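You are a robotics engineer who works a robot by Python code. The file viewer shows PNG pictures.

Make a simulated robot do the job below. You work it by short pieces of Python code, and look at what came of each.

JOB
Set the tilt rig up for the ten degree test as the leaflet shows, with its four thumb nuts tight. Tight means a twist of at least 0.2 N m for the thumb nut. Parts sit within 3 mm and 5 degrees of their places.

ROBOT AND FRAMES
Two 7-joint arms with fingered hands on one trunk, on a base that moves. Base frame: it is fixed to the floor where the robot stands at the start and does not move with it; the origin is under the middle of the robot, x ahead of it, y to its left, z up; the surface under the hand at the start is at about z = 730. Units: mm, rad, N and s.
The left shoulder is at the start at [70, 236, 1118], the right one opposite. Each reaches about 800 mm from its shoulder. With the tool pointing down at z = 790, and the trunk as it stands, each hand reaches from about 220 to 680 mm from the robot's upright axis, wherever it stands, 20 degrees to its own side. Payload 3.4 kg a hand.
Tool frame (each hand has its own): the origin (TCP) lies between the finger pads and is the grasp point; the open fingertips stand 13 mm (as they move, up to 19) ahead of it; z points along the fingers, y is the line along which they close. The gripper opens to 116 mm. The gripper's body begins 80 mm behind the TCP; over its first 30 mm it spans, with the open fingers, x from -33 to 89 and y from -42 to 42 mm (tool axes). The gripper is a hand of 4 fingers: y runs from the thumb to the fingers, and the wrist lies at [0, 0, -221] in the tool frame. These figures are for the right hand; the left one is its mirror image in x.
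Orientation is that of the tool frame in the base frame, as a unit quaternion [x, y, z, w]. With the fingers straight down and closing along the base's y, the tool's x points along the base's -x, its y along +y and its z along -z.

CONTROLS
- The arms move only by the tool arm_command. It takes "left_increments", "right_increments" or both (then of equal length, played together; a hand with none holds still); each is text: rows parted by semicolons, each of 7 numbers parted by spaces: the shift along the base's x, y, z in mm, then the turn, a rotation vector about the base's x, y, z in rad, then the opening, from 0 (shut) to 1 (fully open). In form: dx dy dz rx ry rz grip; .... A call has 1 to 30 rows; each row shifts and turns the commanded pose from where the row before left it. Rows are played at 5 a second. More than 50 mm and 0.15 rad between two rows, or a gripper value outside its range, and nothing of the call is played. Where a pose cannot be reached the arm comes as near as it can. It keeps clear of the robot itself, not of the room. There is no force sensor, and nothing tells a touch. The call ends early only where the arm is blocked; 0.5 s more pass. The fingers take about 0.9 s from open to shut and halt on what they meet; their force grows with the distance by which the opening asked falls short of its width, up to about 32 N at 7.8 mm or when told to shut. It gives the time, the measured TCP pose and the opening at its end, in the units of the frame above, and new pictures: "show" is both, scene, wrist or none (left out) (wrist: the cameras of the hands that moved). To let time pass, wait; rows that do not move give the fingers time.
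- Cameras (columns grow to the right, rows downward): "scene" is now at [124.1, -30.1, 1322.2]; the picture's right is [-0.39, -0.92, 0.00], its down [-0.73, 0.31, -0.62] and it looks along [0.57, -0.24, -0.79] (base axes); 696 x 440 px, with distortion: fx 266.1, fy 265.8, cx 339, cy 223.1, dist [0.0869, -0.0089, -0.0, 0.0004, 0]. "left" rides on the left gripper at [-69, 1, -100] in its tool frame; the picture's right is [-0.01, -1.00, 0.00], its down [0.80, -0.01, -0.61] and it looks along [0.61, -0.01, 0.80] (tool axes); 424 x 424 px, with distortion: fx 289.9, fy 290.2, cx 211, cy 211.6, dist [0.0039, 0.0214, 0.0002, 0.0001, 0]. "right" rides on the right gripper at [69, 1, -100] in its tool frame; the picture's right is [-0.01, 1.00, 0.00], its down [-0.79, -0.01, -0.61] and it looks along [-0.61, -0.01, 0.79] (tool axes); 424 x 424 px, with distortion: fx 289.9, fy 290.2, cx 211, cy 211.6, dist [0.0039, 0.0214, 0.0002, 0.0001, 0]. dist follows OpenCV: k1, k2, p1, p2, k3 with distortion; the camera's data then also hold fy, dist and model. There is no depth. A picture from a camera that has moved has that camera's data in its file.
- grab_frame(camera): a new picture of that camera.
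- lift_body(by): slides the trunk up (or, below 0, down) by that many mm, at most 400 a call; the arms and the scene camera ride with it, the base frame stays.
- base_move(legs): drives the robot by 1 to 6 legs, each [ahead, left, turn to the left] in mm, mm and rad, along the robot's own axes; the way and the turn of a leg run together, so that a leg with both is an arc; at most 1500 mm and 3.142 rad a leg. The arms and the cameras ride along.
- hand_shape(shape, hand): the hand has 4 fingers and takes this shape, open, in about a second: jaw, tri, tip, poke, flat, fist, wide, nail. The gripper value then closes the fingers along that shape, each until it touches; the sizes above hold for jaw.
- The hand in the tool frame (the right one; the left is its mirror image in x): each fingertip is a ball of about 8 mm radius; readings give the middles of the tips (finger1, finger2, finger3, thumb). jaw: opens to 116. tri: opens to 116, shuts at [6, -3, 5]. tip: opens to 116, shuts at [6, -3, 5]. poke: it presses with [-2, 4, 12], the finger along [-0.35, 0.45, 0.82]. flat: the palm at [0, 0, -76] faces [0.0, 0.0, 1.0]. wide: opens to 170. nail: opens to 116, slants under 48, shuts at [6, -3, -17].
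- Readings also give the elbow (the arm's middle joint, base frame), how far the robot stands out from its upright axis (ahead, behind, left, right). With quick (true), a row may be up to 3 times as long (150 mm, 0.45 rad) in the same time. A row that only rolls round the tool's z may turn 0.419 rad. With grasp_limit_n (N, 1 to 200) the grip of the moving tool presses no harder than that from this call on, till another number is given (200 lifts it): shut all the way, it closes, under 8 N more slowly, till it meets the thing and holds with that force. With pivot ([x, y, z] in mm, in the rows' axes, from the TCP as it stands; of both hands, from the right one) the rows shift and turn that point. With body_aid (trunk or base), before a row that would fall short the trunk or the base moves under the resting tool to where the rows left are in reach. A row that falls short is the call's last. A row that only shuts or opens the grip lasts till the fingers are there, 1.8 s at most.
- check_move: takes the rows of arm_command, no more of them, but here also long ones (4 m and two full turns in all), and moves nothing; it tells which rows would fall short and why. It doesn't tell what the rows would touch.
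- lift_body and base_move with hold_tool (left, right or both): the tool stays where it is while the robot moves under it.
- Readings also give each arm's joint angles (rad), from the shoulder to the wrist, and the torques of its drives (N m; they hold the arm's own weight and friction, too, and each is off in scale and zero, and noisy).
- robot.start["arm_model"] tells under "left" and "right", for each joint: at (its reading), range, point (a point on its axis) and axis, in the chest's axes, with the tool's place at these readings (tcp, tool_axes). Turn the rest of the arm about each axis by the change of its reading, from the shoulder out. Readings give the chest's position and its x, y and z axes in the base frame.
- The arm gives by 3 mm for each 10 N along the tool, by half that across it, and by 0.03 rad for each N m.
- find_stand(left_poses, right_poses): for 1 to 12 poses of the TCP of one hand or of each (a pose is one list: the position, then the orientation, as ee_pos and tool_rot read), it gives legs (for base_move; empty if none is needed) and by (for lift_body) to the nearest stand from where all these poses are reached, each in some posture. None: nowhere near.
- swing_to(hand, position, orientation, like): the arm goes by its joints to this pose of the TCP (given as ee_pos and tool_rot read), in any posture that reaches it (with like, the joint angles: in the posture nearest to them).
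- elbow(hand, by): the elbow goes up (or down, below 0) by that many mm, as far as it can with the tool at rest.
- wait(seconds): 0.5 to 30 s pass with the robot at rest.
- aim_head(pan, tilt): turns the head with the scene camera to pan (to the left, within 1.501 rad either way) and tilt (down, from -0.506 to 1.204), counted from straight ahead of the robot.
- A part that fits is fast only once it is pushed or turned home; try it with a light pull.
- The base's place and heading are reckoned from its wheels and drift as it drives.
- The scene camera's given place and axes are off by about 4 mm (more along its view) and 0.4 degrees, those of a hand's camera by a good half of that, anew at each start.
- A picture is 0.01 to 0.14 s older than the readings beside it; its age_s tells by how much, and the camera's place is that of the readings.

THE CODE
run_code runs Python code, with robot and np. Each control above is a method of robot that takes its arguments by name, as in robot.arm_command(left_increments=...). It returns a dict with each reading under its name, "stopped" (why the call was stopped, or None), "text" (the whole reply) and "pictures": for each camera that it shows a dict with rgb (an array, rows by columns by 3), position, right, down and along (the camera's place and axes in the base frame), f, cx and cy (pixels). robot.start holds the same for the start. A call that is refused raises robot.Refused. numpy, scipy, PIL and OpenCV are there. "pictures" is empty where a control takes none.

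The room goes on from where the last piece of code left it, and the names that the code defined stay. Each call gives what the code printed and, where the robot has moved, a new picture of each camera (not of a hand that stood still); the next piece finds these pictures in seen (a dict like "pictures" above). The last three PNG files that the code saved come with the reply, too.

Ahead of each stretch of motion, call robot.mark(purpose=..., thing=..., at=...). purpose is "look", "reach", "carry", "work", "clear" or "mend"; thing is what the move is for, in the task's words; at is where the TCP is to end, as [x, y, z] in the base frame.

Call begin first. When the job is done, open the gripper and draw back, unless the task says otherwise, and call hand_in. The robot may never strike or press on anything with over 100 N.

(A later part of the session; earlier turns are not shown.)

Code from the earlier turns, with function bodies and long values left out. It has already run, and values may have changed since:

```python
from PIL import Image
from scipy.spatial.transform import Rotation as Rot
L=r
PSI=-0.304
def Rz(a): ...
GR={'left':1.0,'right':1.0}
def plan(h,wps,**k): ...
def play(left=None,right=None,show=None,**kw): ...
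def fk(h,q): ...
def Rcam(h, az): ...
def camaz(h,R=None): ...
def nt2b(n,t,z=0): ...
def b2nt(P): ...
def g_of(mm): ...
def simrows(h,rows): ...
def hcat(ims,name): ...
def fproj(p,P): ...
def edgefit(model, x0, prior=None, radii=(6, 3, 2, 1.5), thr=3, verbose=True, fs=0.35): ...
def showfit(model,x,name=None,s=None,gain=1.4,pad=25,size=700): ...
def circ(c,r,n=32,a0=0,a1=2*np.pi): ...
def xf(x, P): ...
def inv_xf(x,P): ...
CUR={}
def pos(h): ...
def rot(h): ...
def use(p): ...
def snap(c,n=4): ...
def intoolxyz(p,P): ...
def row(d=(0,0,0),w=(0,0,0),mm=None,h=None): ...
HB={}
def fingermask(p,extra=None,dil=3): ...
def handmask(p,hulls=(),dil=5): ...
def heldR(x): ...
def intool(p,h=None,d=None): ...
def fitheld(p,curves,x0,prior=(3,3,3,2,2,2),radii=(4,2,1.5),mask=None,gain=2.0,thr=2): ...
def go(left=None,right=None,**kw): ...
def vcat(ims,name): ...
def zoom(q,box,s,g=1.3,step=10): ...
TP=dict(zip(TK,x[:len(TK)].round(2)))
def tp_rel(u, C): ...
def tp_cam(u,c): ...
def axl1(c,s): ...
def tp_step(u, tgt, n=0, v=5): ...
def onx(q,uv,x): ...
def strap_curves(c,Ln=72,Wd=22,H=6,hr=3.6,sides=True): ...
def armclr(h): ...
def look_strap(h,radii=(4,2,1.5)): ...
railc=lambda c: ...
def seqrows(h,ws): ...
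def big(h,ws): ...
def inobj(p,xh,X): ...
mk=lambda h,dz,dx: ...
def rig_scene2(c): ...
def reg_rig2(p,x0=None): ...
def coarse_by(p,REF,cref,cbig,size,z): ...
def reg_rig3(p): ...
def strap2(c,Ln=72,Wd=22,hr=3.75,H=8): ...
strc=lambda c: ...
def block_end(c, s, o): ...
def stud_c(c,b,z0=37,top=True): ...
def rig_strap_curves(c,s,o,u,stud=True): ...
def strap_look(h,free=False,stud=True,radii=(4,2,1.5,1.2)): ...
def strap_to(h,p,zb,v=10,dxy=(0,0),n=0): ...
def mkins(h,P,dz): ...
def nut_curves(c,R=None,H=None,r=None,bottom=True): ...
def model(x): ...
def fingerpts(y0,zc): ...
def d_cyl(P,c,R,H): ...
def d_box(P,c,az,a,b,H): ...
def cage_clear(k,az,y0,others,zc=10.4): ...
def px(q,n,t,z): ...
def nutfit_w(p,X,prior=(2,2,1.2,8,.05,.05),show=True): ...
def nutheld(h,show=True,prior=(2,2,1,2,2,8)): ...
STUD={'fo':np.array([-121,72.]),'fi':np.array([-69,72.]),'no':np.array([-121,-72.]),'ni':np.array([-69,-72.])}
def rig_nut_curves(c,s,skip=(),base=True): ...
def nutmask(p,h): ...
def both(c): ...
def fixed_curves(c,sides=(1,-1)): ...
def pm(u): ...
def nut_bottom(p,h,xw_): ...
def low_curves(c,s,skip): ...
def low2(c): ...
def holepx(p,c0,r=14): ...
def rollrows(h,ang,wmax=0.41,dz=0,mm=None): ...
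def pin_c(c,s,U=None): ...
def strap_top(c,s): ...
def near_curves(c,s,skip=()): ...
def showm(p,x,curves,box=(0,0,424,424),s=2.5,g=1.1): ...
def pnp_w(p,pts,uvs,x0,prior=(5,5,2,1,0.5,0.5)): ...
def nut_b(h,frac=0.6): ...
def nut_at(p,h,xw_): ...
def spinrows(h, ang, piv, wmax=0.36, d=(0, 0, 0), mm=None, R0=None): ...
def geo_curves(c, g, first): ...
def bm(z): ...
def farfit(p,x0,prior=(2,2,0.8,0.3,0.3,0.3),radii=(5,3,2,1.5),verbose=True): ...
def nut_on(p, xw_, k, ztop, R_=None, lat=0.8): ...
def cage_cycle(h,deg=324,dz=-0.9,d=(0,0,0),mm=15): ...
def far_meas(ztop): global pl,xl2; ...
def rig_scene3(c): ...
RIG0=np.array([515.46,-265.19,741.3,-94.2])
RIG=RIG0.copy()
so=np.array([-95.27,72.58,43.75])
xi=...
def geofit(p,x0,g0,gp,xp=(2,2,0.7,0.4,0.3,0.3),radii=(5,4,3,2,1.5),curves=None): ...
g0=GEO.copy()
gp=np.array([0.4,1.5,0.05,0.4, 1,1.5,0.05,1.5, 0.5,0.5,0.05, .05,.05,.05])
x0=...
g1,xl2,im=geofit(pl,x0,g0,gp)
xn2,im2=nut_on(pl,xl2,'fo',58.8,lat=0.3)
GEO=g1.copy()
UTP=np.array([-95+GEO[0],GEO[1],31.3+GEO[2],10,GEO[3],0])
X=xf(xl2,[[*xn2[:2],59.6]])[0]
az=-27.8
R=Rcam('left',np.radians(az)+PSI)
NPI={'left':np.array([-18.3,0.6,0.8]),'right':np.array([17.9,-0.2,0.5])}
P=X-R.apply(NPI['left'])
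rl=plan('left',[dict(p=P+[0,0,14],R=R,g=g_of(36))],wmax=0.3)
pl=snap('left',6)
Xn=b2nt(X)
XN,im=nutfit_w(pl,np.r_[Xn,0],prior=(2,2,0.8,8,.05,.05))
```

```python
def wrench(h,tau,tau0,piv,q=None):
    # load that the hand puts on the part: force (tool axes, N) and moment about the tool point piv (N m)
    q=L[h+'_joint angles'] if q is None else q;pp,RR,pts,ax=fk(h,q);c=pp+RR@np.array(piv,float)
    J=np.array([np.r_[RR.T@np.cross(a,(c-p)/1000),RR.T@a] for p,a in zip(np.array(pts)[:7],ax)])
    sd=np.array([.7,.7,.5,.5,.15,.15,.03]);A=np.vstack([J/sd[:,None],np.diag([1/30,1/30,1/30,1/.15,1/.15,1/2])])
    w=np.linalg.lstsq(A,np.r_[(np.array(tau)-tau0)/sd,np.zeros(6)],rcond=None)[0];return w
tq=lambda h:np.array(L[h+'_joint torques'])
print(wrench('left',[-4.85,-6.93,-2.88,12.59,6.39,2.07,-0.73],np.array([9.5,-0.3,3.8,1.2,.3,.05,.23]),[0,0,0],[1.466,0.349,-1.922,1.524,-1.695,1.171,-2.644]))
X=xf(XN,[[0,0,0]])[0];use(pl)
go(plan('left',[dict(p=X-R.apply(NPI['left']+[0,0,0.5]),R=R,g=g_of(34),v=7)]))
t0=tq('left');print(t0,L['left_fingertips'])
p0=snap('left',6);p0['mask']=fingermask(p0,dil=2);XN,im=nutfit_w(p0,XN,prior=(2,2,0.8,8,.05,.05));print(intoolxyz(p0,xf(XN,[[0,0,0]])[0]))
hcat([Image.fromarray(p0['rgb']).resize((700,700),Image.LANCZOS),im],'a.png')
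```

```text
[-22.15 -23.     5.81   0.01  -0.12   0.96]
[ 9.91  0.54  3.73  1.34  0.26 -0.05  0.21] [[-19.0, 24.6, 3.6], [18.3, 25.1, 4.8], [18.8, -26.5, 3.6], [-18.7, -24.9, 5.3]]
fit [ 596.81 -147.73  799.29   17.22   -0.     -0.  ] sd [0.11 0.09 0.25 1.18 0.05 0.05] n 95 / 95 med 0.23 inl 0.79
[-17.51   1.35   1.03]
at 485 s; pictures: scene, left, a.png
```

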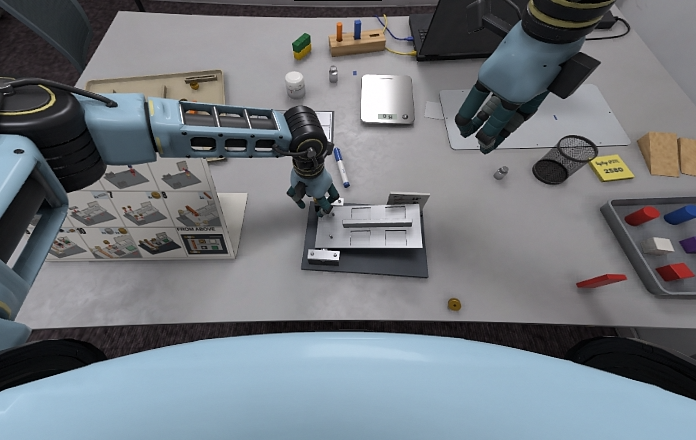

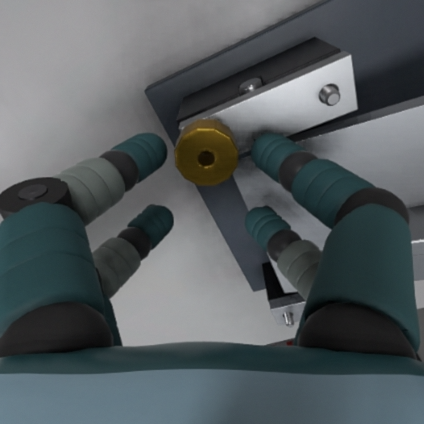

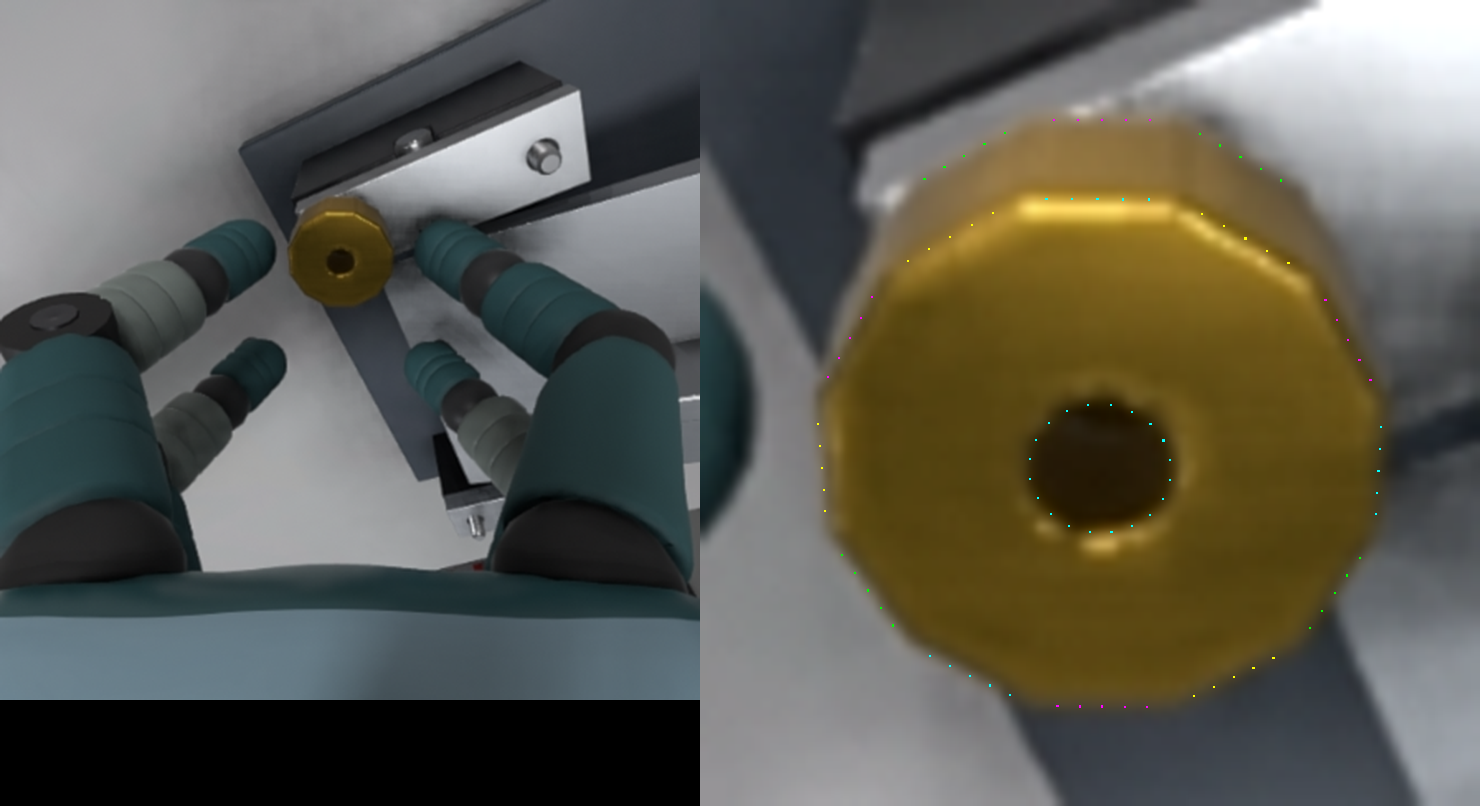

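```python
d=rot('left').apply([0.7,1.0,0]);d[2]=0
play(left=[row(d,mm=29,h='left'),row(mm=0,h='left')],grasp_limit_n=20)
PP={'left':np.array([-18.9,0,0.]),'right':np.array([18.9,0,0.])}
def state(h,t0,tag=''):
    w=wrench(h,tq(h),t0,PP[h]);print(tag,'tau',tq(h),'F',w[:3].round(1),'Mz %.3f'%w[5],'tips',L[h+'_fingertips'],'az %.1f'%np.degrees(camaz(h,Rot.from_quat(L[h+'_tool_rot']))-PSI))
def nuth(h,x0=None):
    import io,contextlib
    p=snap(h,6);m=fingermask(p,dil=2);best=None;x0=HB[h] if x0 is None else x0
    for ph in (0,7.5,15,22.5):
        x1=np.array(x0,float);x1[5]=ph;f=io.StringIO();cc=heldR(x1).T@(intool(p)['position']-x1[:3])
        with contextlib.redirect_stdout(f): x,im=fitheld(p,lambda c:nut_curves(cc),x1,prior=(2,2,1,2,2,8),radii=(3,2,1.5),mask=m,gain=1.5)
        s=float(f.getvalue().split('med')[1].split()[0])-float(f.getvalue().split('inl')[1])
        if best is None or s<best[0]:best=(s,x,im,f.getvalue())
    print(best[3],end='');HB[h]=best[1];return p,best[2]
state('left',t0,'closed');p1,im1=nuth('left',[-18.3,0.5,1,0,0,0])
robot.mark(purpose="work",thing="thumb nut",at=[float(v) for v in pos('left')])
go(spinrows('left',np.radians(20),PP['left'],0.14))
state('left',t0,'twist');p2,im2=nuth('left')
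hcat([im1,im2],'a.png')
```

```text
closed tau [ 9.34  0.36  3.96  1.31  0.29 -0.01  0.24] F [ 0.1 -0.2  0.1] Mz -0.034 tips [[-19.3, 22.1, 4.1], [18.5, 11.4, 3.6], [19.6, -14.1, 3.4], [-18.8, -21.9, 4.6]] az -28.3
fit [-18.16   0.3    1.     1.08  -0.87  13.53] sd [0.13 0.04 0.29 0.67 0.51 1.1 ] n 95 / 95 med 0.16 inl 0.81
twist tau [10.58 -0.43  5.15  1.28  0.33 -0.26  0.25] F [-0.9 -0.7 -2.6] Mz -0.054 tips [[-19.8, 16.6, 3.5], [18.8, 4.9, 3.8], [19.3, -6.4, 3.9], [-19.0, -18.1, 2.8]] az -48.1
fit [-18.67   0.1   -0.1    2.66  -1.19  -1.94] sd [0.16 0.06 0.34 0.7  0.51 1.24] n 77 / 100 med 0.15 inl 0.79
at 488 s; pictures: scene, left, a.png
```

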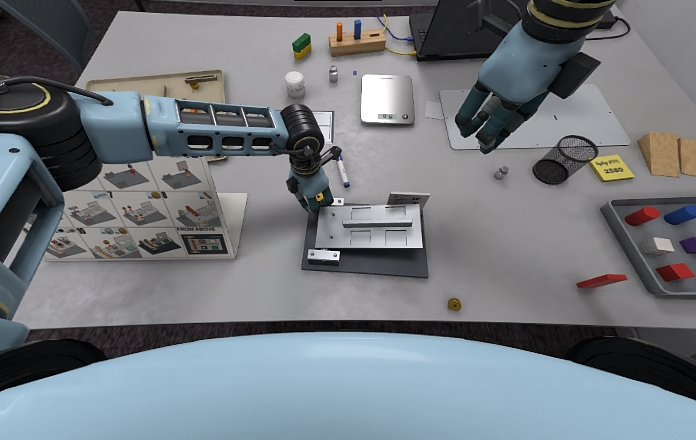

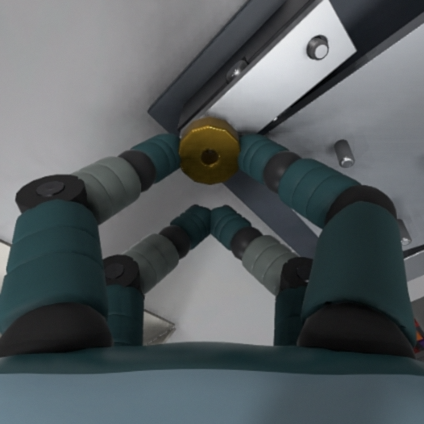

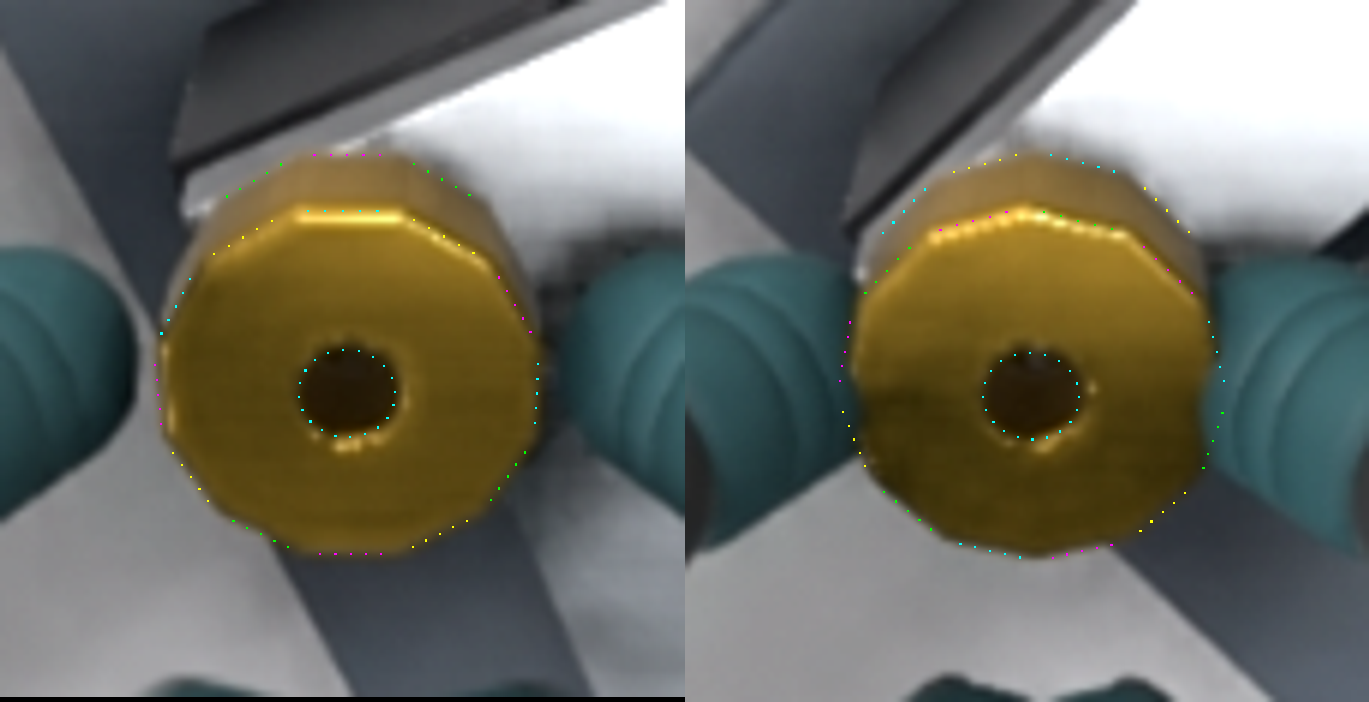

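```python
go([row(mm=0,h='left')]+spinrows('left',np.radians(20),PP['left'],0.14))
state('left',t0,'twist');p3,im3=nuth('left')
hcat([im2,im3],'a.png')
```

```text
twist tau [10.2  -1.21  4.74  1.85  0.38 -0.32  0.22] F [-1.6 -1.1 -1.4] Mz -0.029 tips [[-19.8, 16.6, 3.5], [18.6, 3.5, 3.7], [18.7, -5.8, 4.9], [-18.8, -16.7, 4.2]] az -68.0
fit [-19.08   0.22  -0.95   0.91  -2.63  26.45] sd [0.17 0.06 0.37 0.7  0.51 1.26] n 78 / 95 med 0.19 inl 0.82
at 490 s; pictures: scene, left, a.png
```

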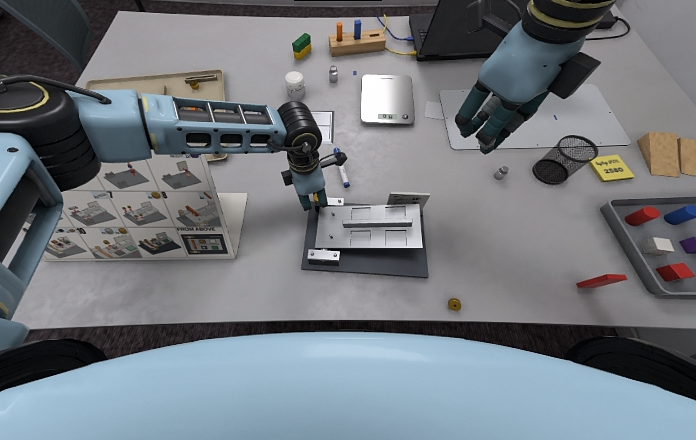

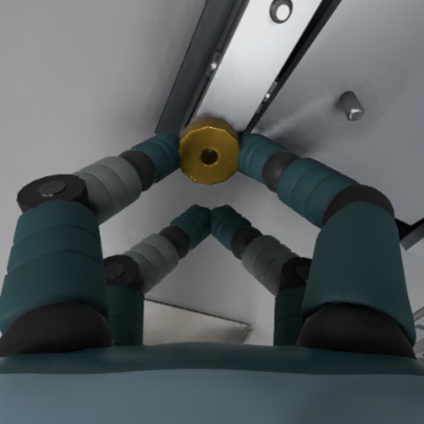

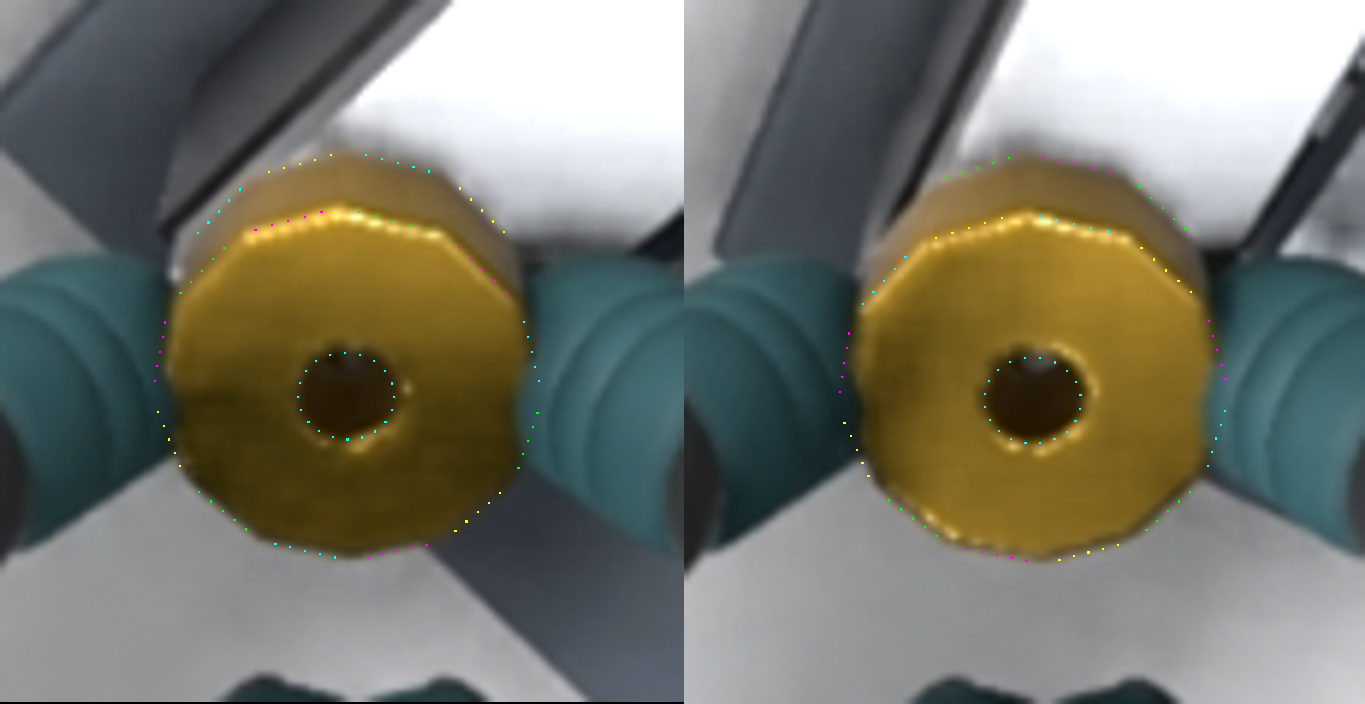

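```python
rl=spinrows('left',np.radians(66),PP['left'],0.25)
go(rl,quick=True);state('left',t0,'stroke');p3,im3=nuth('left')
Xn=p3['tp']+p3['tR'].apply(HB['left'][:3]);print(b2nt(Xn))
R=Rcam('left',camaz('left'));TIP={'left':np.array([-18.3,-25.4,4.8]),'right':np.array([17.9,-26.2,5.0])}
u0=R.apply([0,-1,0])   # start of the circle: where this tip comes from
RC_=8.5
Pt=Xn+u0*RC_+[0,0,8]-R.apply(TIP['left'])
print(Pt-pos('left'))
rl=[row(mm=36,h='left')];GR['left']=g_of(36)
rl+=plan('left',[dict(p=pos('left')+[0,0,Pt[2]-pos('left')[2]+4],R=R,v=10),dict(p=Pt+[0,0,4],R=R,v=10),dict(p=Pt+[0,0,1.5],R=R,v=4)])
go(rl);t1=tq('left');print(t1,L['left_fingertips'])
p4=snap('left',6);p4['mask']=fingermask(p4,dil=2);XN,im=nutfit_w(p4,np.r_[b2nt(Xn),0],prior=(2,2,0.8,8,.05,.05));print(intoolxyz(p4,xf(XN,[[0,0,0]])[0]))
hcat([Image.fromarray(p4['rgb']).resize((700,700),Image.LANCZOS),im],'a.png')
```

```text
stroke tau [10.85 -1.2   4.65  1.95  0.74  0.12  0.22] F [-2.  -1.2 -4. ] Mz -0.030 tips [[-19.8, 16.6, 3.5], [18.6, 3.5, 3.7], [19.6, -6.4, 4.3], [-18.8, -14.9, 2.9]] az -133.9
fit [-18.6    0.52  -0.43  -0.07  -2.38  -3.42] sd [0.16 0.07 0.33 0.7  0.47 1.23] n 81 / 100 med 0.19 inl 0.81
[ 597.75 -149.86  800.93]
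[  6.22 -16.27  13.19]
[ 9.88 -0.31  3.78  0.27  0.25 -0.01  0.22] [[-19.8, 25.9, 5.2], [19.6, 26.5, 5.0], [18.8, -26.1, 4.6], [-19.7, -25.8, 5.0]]
fit [ 596.56 -148.86  800.25   19.56   -0.      0.  ] sd [0.11 0.15 0.39 1.57 0.05 0.05] n 84 / 100 med 0.32 inl 0.68
[-16.91 -16.59  17.11]
at 494 s; pictures: scene, left, a.png
```

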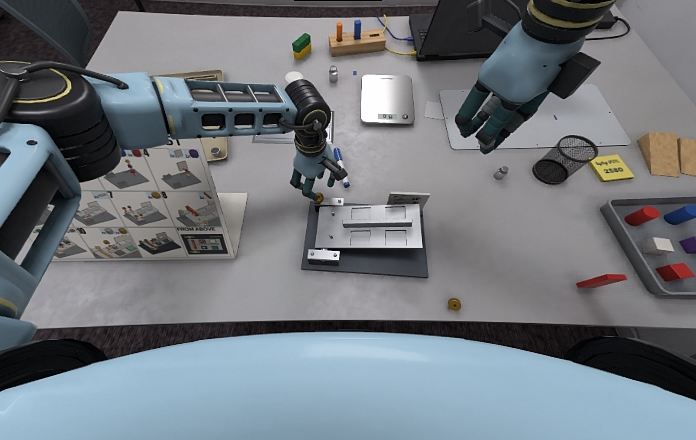

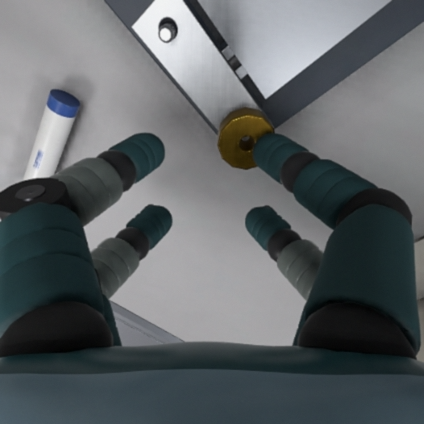

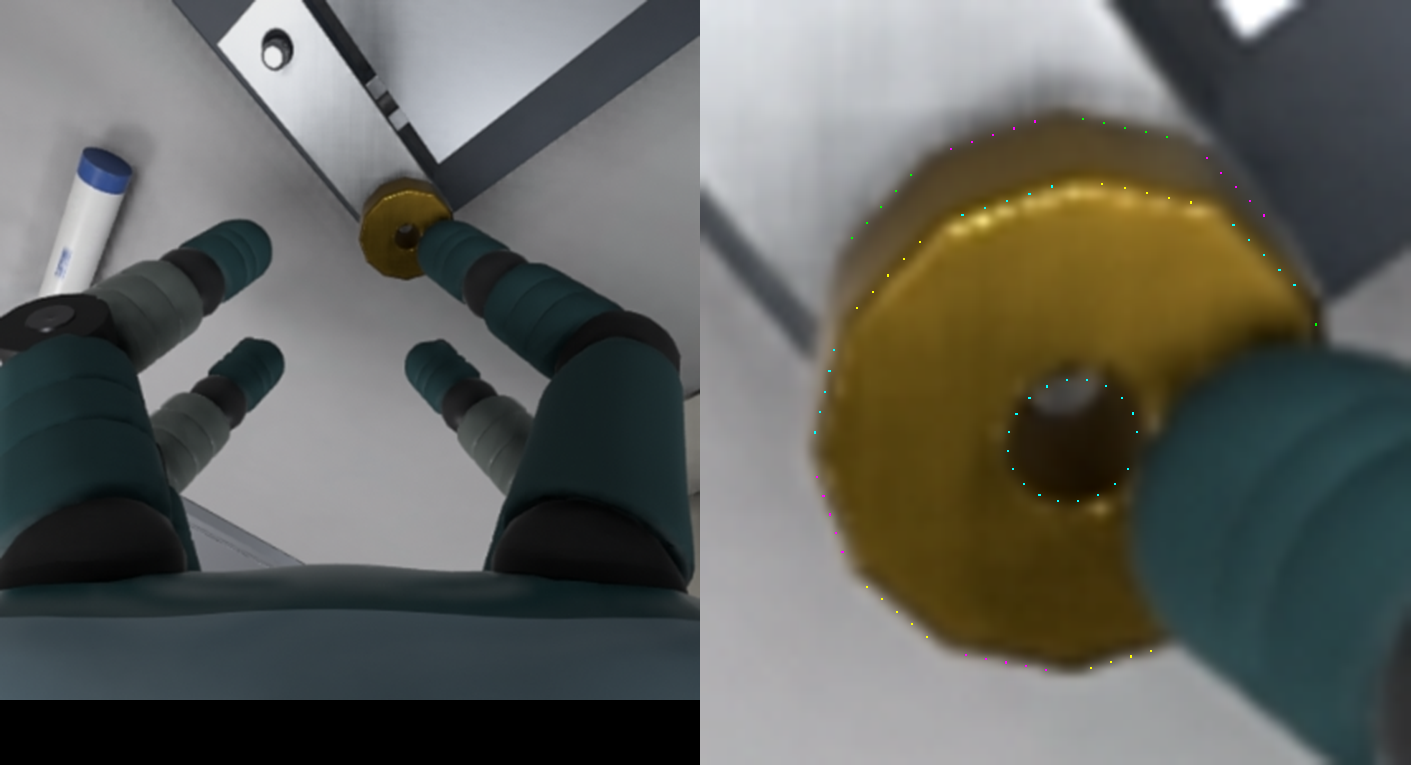

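```python
def crank(h,u,deg,r=8.8,dz=0,step=36):
    # circle clockwise from the radial direction u (base frame); returns rows and the new direction
    n=int(np.ceil(deg/step));out=[]
    for i in range(n):
        v=Rz(-np.radians(deg/n)).apply(u);out.append(row((v-u)*r+[0,0,dz/n],h=h));u=v
    return out,u
d=R.apply([0.9,0,0]);d[2]=-3.7
go([row(d,h='left'),row((0,0,-3),h='left')]);w=wrench('left',tq('left'),t1,[-19,-26,12]);print(w.round(2),L['left_fingertips'])
p5=snap('left',6);p5['mask']=fingermask(p5,dil=2);XN5,im=nutfit_w(p5,XN,prior=(2,2,0.8,8,.05,.05));print(intoolxyz(p5,xf(XN5,[[0,0,0]])[0]))
rl,u1=crank('left',u0,75,step=25)
go(rl);w=wrench('left',tq('left'),t1,[-19,-26,12]);print(w.round(2),L['left_fingertips'])
p6=snap('left',6);p6['mask']=fingermask(p6,dil=2);XN6,im6=nutfit_w(p6,XN5,prior=(2,2,0.8,8,.05,.05));print(intoolxyz(p6,xf(XN6,[[0,0,0]])[0]))
hcat([im,im6],'a.png')
```

```text
[ 0.11  1.26  9.37 -0.01  0.02 -0.01] [[-19.8, 25.9, 5.2], [19.6, 26.5, 5.0], [18.8, -26.1, 4.6], [-19.4, -26.3, 4.5]]
fit [ 597.81 -149.07  798.68   19.36   -0.      0.  ] sd [0.1  0.14 0.37 1.49 0.05 0.05] n 85 / 100 med 0.31 inl 0.69
[-17.09 -15.96  14.42]
[ 2.68  5.69 11.04 -0.03  0.02 -0.04] [[-19.8, 25.9, 5.2], [19.6, 26.5, 5.0], [18.8, -26.1, 4.6], [-18.2, -31.0, 6.3]]
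fit [ 598.7  -147.87  798.37    5.2    -0.      0.  ] sd [0.07 0.13 0.37 1.47 0.05 0.05] n 88 / 100 med 0.37 inl 0.59
[-25.64 -21.29  15.21]
at 496 s; pictures: scene, left, a.png
```

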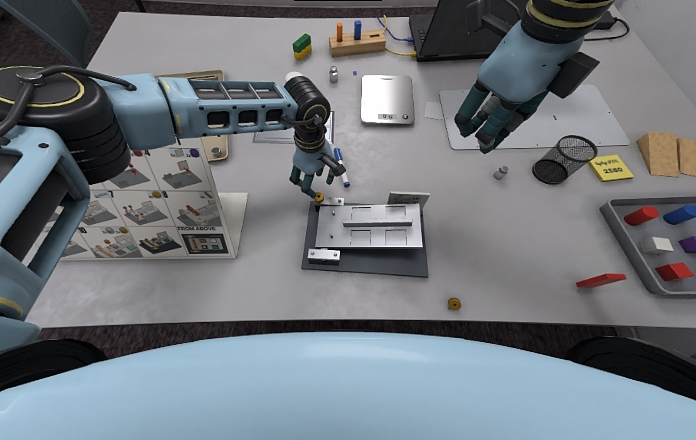

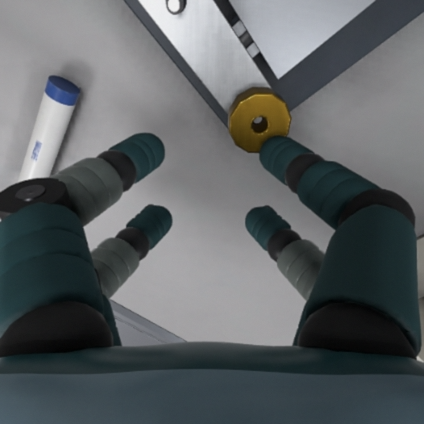

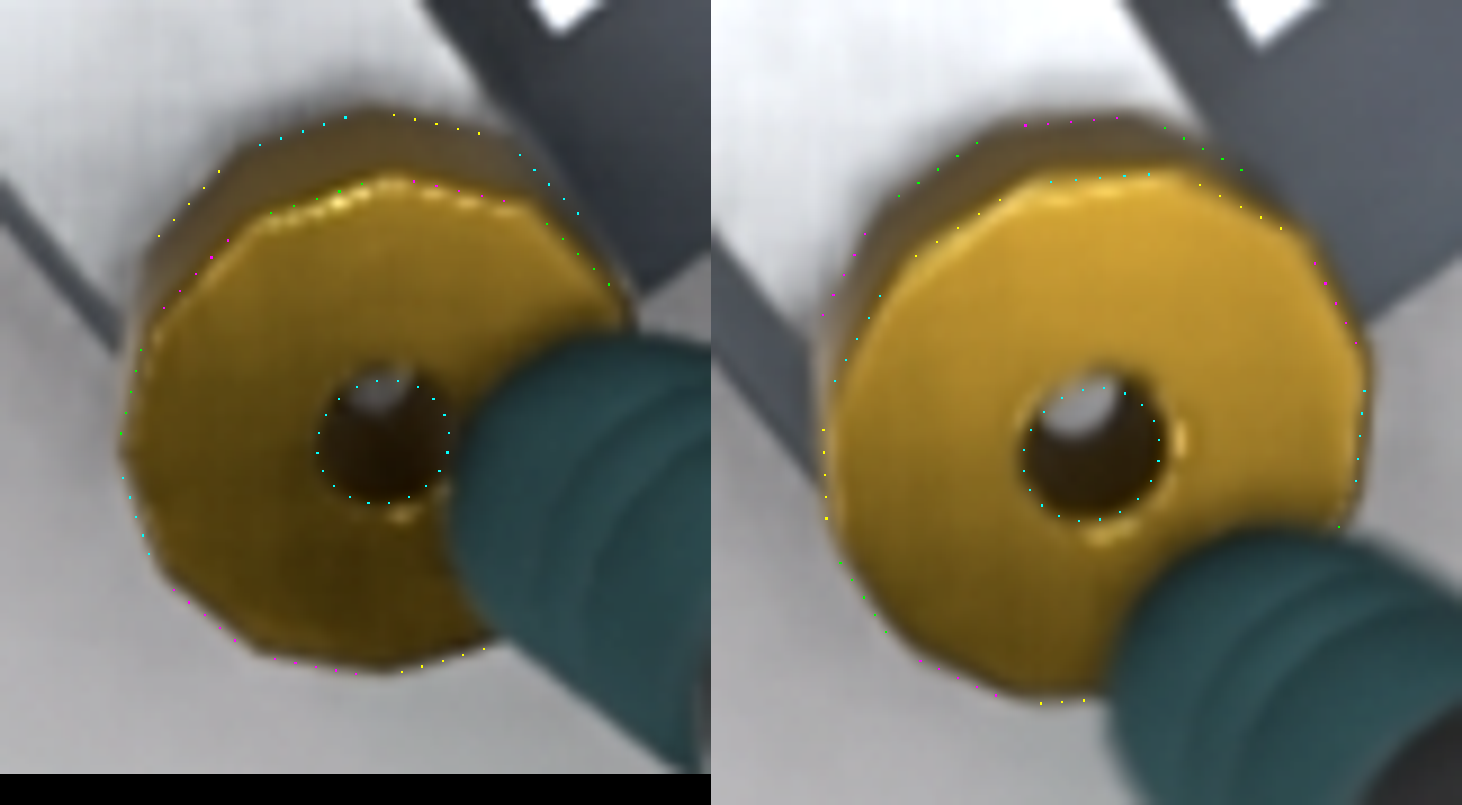

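```python
Xn=nt2b(597.3,-149.0,800.0)
az=20.2;R=Rcam('left',np.radians(az)+PSI);NPI['left']=np.array([-18.3,0.4,1.5])
P=Xn-R.apply(NPI['left'])
CUR.clear()
rl=[row((0,0,4),h='left')];CUR['left']=(pos('left')+[0,0,4+3],rot('left'))   # the arm springs back by about 3 mm
p_cmd=pos('left')-[0,0,7+3]
CUR['left']=(p_cmd+[0,0,6],rot('left'))
rl=[row((0,0,6),h='left')]+plan('left',[dict(p=P+[0,0,17],R=R,g=g_of(33))],wmax=0.38);CUR.clear()
robot.mark(purpose="reach",thing="thumb nut",at=[float(v) for v in P])
go(rl,quick=True)
def see_nut(h,X):
    p=snap(h,6);p['mask']=fingermask(p,dil=2);XN,im=nutfit_w(p,np.r_[b2nt(X),0],prior=(2,2,0.8,8,.05,.05));Xw=xf(XN,[[0,0,0]])[0]
    print('nut in tool',intoolxyz(p,Xw).round(2),'TCP',L[h+'_ee_pos'],'clock',L['clock']);return p,Xw,XN,im
pl,Xw,XN,im=see_nut('left',Xn)
hcat([Image.fromarray(pl['rgb']).resize((700,700),Image.LANCZOS),im],'a.png')
```

```text
fit [ 596.67 -148.95  799.79    3.4    -0.      0.  ] sd [0.14 0.06 0.3  1.3  0.05 0.05] n 94 / 95 med 0.2 inl 0.88
nut in tool [-13.39   2.85  17.4 ] TCP [324.8, -279.8, 817.5] clock 499.0
at 499 s; pictures: scene, left, a.png
```

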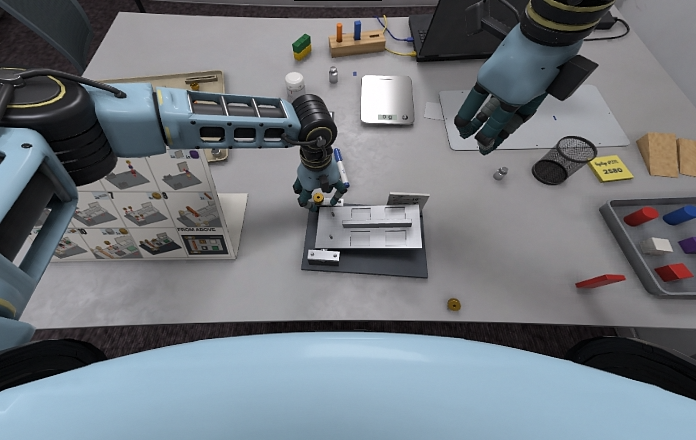

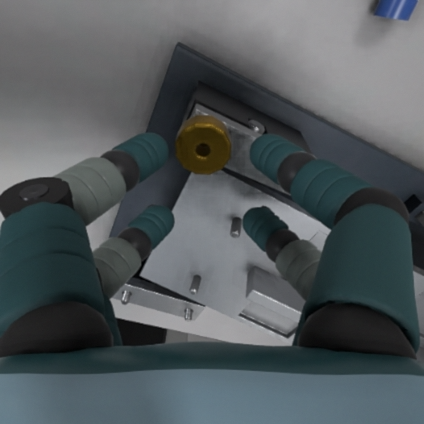

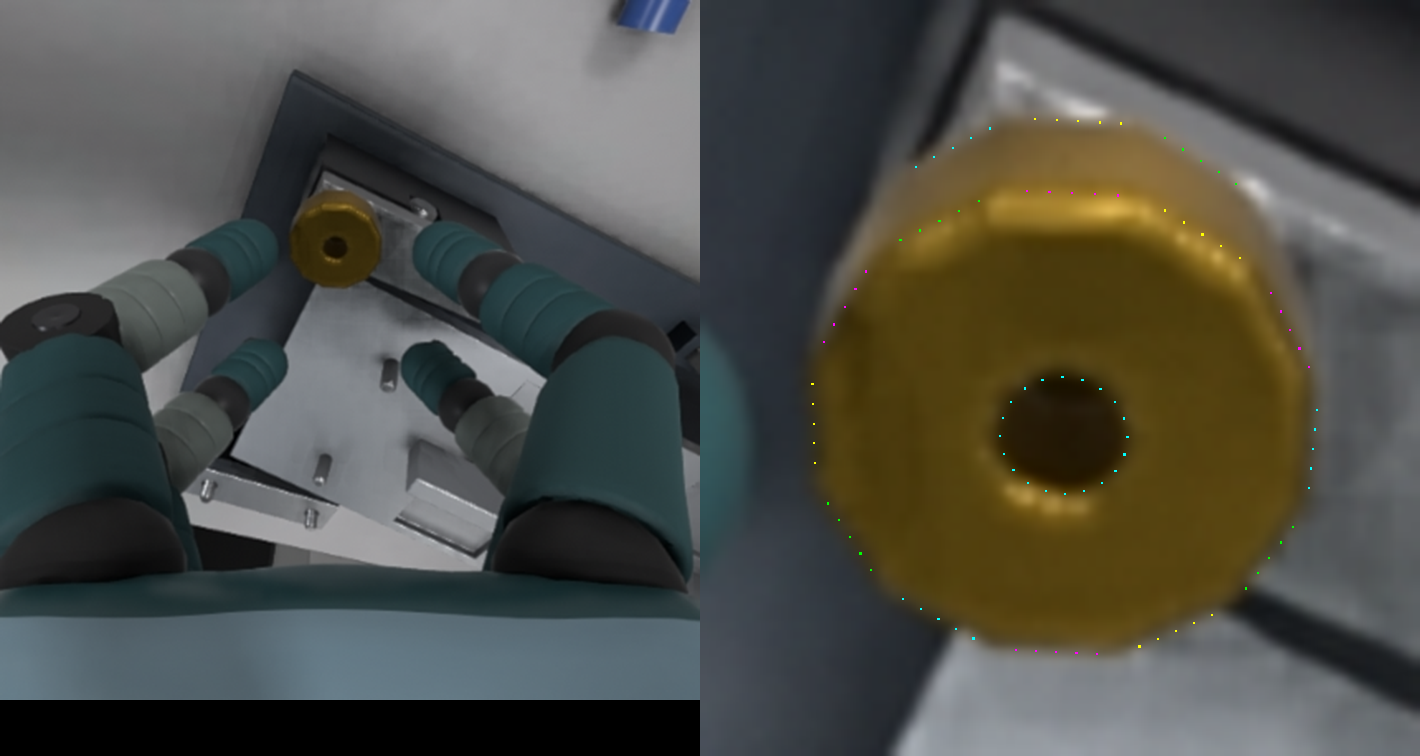

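```python
use(pl)
P=Xw-R.apply(NPI['left'])
go(plan('left',[dict(p=P+[0,0,9],R=R,g=g_of(33),v=8),dict(p=P,R=R,v=7)]))
t0=tq('left');pl,Xw,XN,im=see_nut('left',Xw)
e=intoolxyz(pl,Xw)-NPI['left'];e[2]=0
go([row(R.apply(e),mm=28,h='left'),row(mm=0,h='left'),row(mm=0,h='left'),row(mm=0,h='left')],grasp_limit_n=14)
state('left',t0,'closed');print(L['clock']);p1,im1=nuth('left',[-18.3,0.5,1,0,0,0])
hcat([im,im1],'a.png')
```

```text
fit [ 596.92 -149.78  800.18    2.73   -0.      0.  ] sd [0.14 0.08 0.29 1.42 0.05 0.05] n 94 / 95 med 0.45 inl 0.7
nut in tool [-18.16  -0.86   1.71] TCP [320.8, -275.8, 801.9] clock 500.4
closed tau [ 9.46 -0.05  3.85  0.97  0.26  0.06  0.22] F [ 0.2  0.3 -0.6] Mz 0.015 tips [[-19.4, 19.5, 3.9], [19.8, 5.9, 5.0], [19.1, -7.4, 4.9], [-18.7, -18.4, 4.8]] az 20.1
502.1
fit [-18.67   0.58   1.65   0.63  -0.77  17.25] sd [0.14 0.06 0.31 0.69 0.52 1.34] n 88 / 100 med 0.32 inl 0.78
at 502 s; pictures: scene, left, a.png
```

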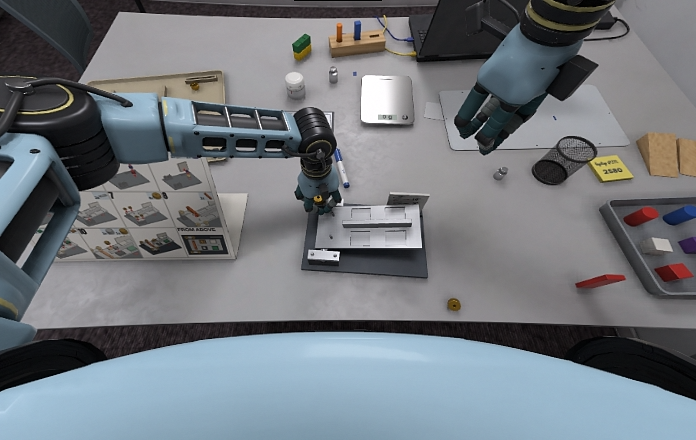

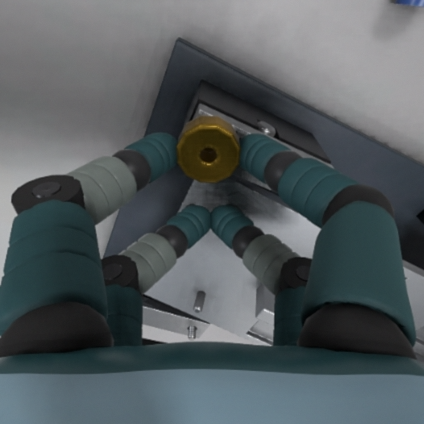

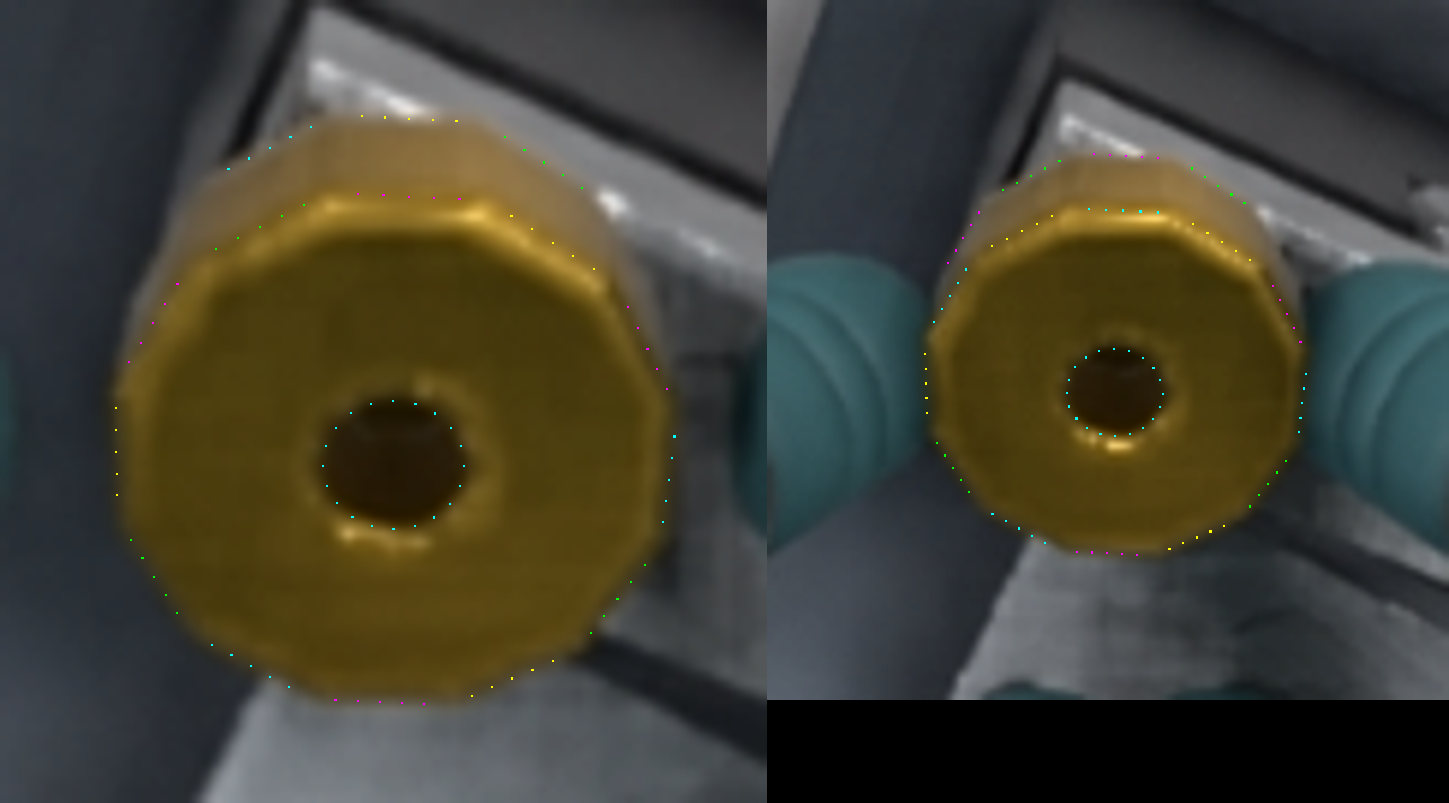

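```python
robot.mark(purpose="work",thing="thumb nut",at=[float(v) for v in pos('left')])
go(spinrows('left',np.radians(50),PP['left'],0.2),quick=True)
state('left',t0,'twist');p2,im2=nuth('left')
hcat([im1,im2],'a.png')
```

```text
twist tau [11.41  0.37  4.79  0.73 -0.15 -0.41  0.18] F [-2.1  0.4 -2.3] Mz 0.057 tips [[-18.8, 17.5, 3.7], [18.7, 4.2, 3.8], [19.1, -6.6, 4.1], [-18.7, -16.3, 4.0]] az -29.8
fit [-18.42   1.01   1.11   1.28  -0.89  12.85] sd [0.17 0.06 0.36 0.68 0.53 1.26] n 83 / 100 med 0.19 inl 0.8
at 504 s; pictures: scene, left, a.png
```

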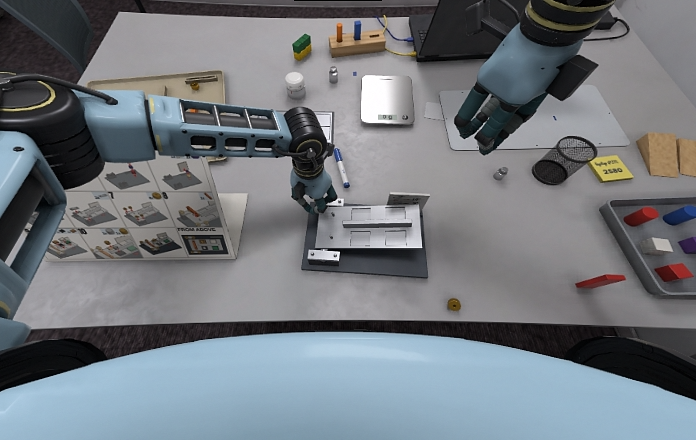

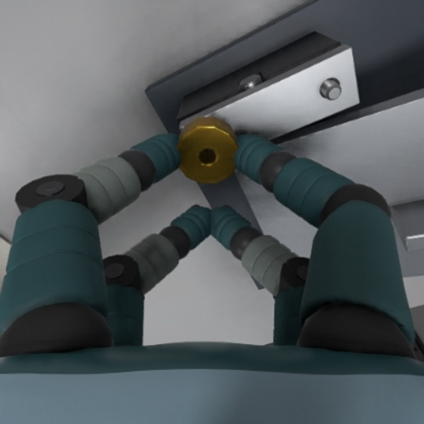

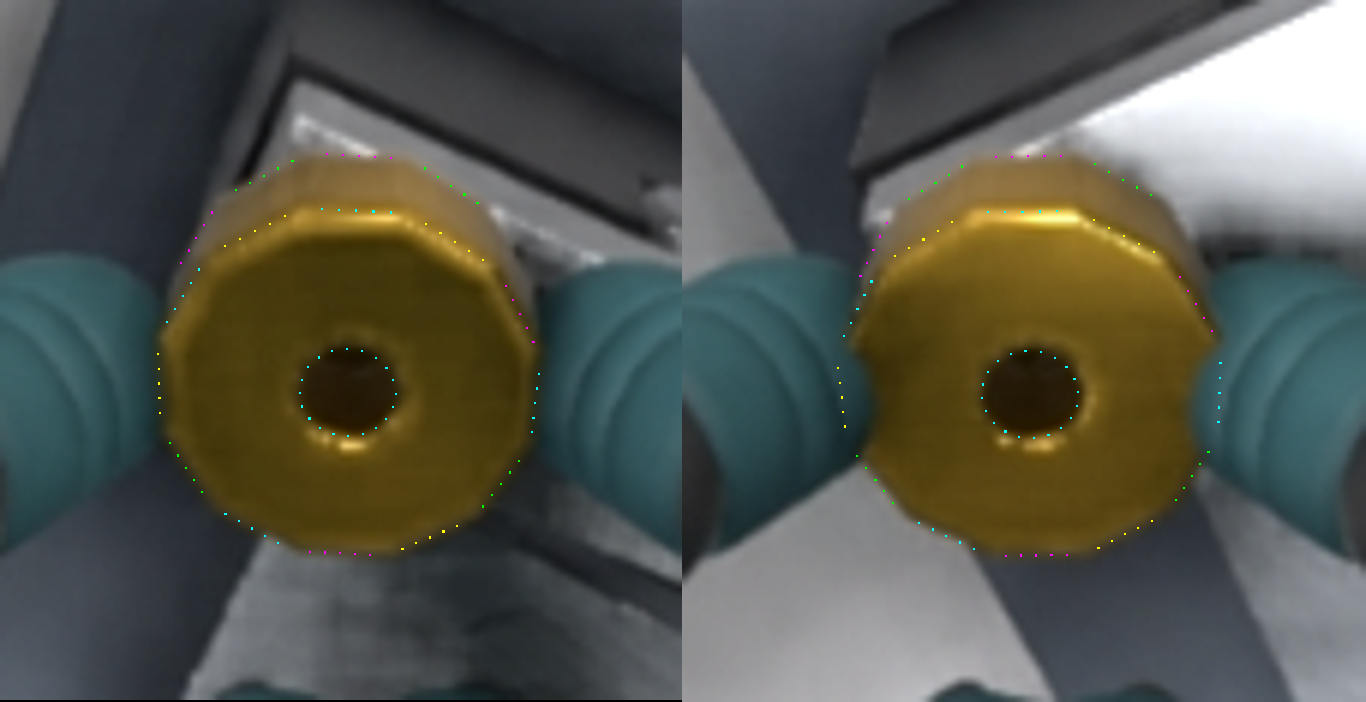

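```python
go(spinrows('left',np.radians(106),PP['left'],0.3,(0,0,-0.3)),quick=True)
state('left',t0,'twist');p2,im3=nuth('left')
nutmask(p2,'left')
xl2,im=farfit(p2,xl2,radii=(6,4,3,2,1.5));xn2,im2=nut_on(p2,xl2,'fo',58.8,lat=0.15)
hcat([im3,im],'a.png')
```

```text
twist tau [10.17 -2.42  5.27  1.33  0.68 -0.9   0.23] F [-2.9  3.3 -1.2] Mz 0.061 tips [[-18.8, 17.5, 3.7], [18.7, 4.2, 3.8], [19.1, -6.6, 4.1], [-18.7, -16.3, 4.0]] az -135.9
fit [-18.51   0.53   0.01  -0.4   -2.16  12.41] sd [0.15 0.06 0.33 0.67 0.46 1.25] n 82 / 100 med 0.2 inl 0.88
fit [ 516.42 -265.63  741.92  -94.34   -0.09   -0.1 ] sd [0.11 0.09 0.31 0.08 0.13 0.09] n 114 / 264 med 0.11 inl 0.95
fit [-121.35   72.46   59.15   36.9 ] sd [0.09 0.09 0.23 1.47] n 82 / 100 med 0.37 inl 0.71
at 506 s; pictures: scene, left, a.png
```

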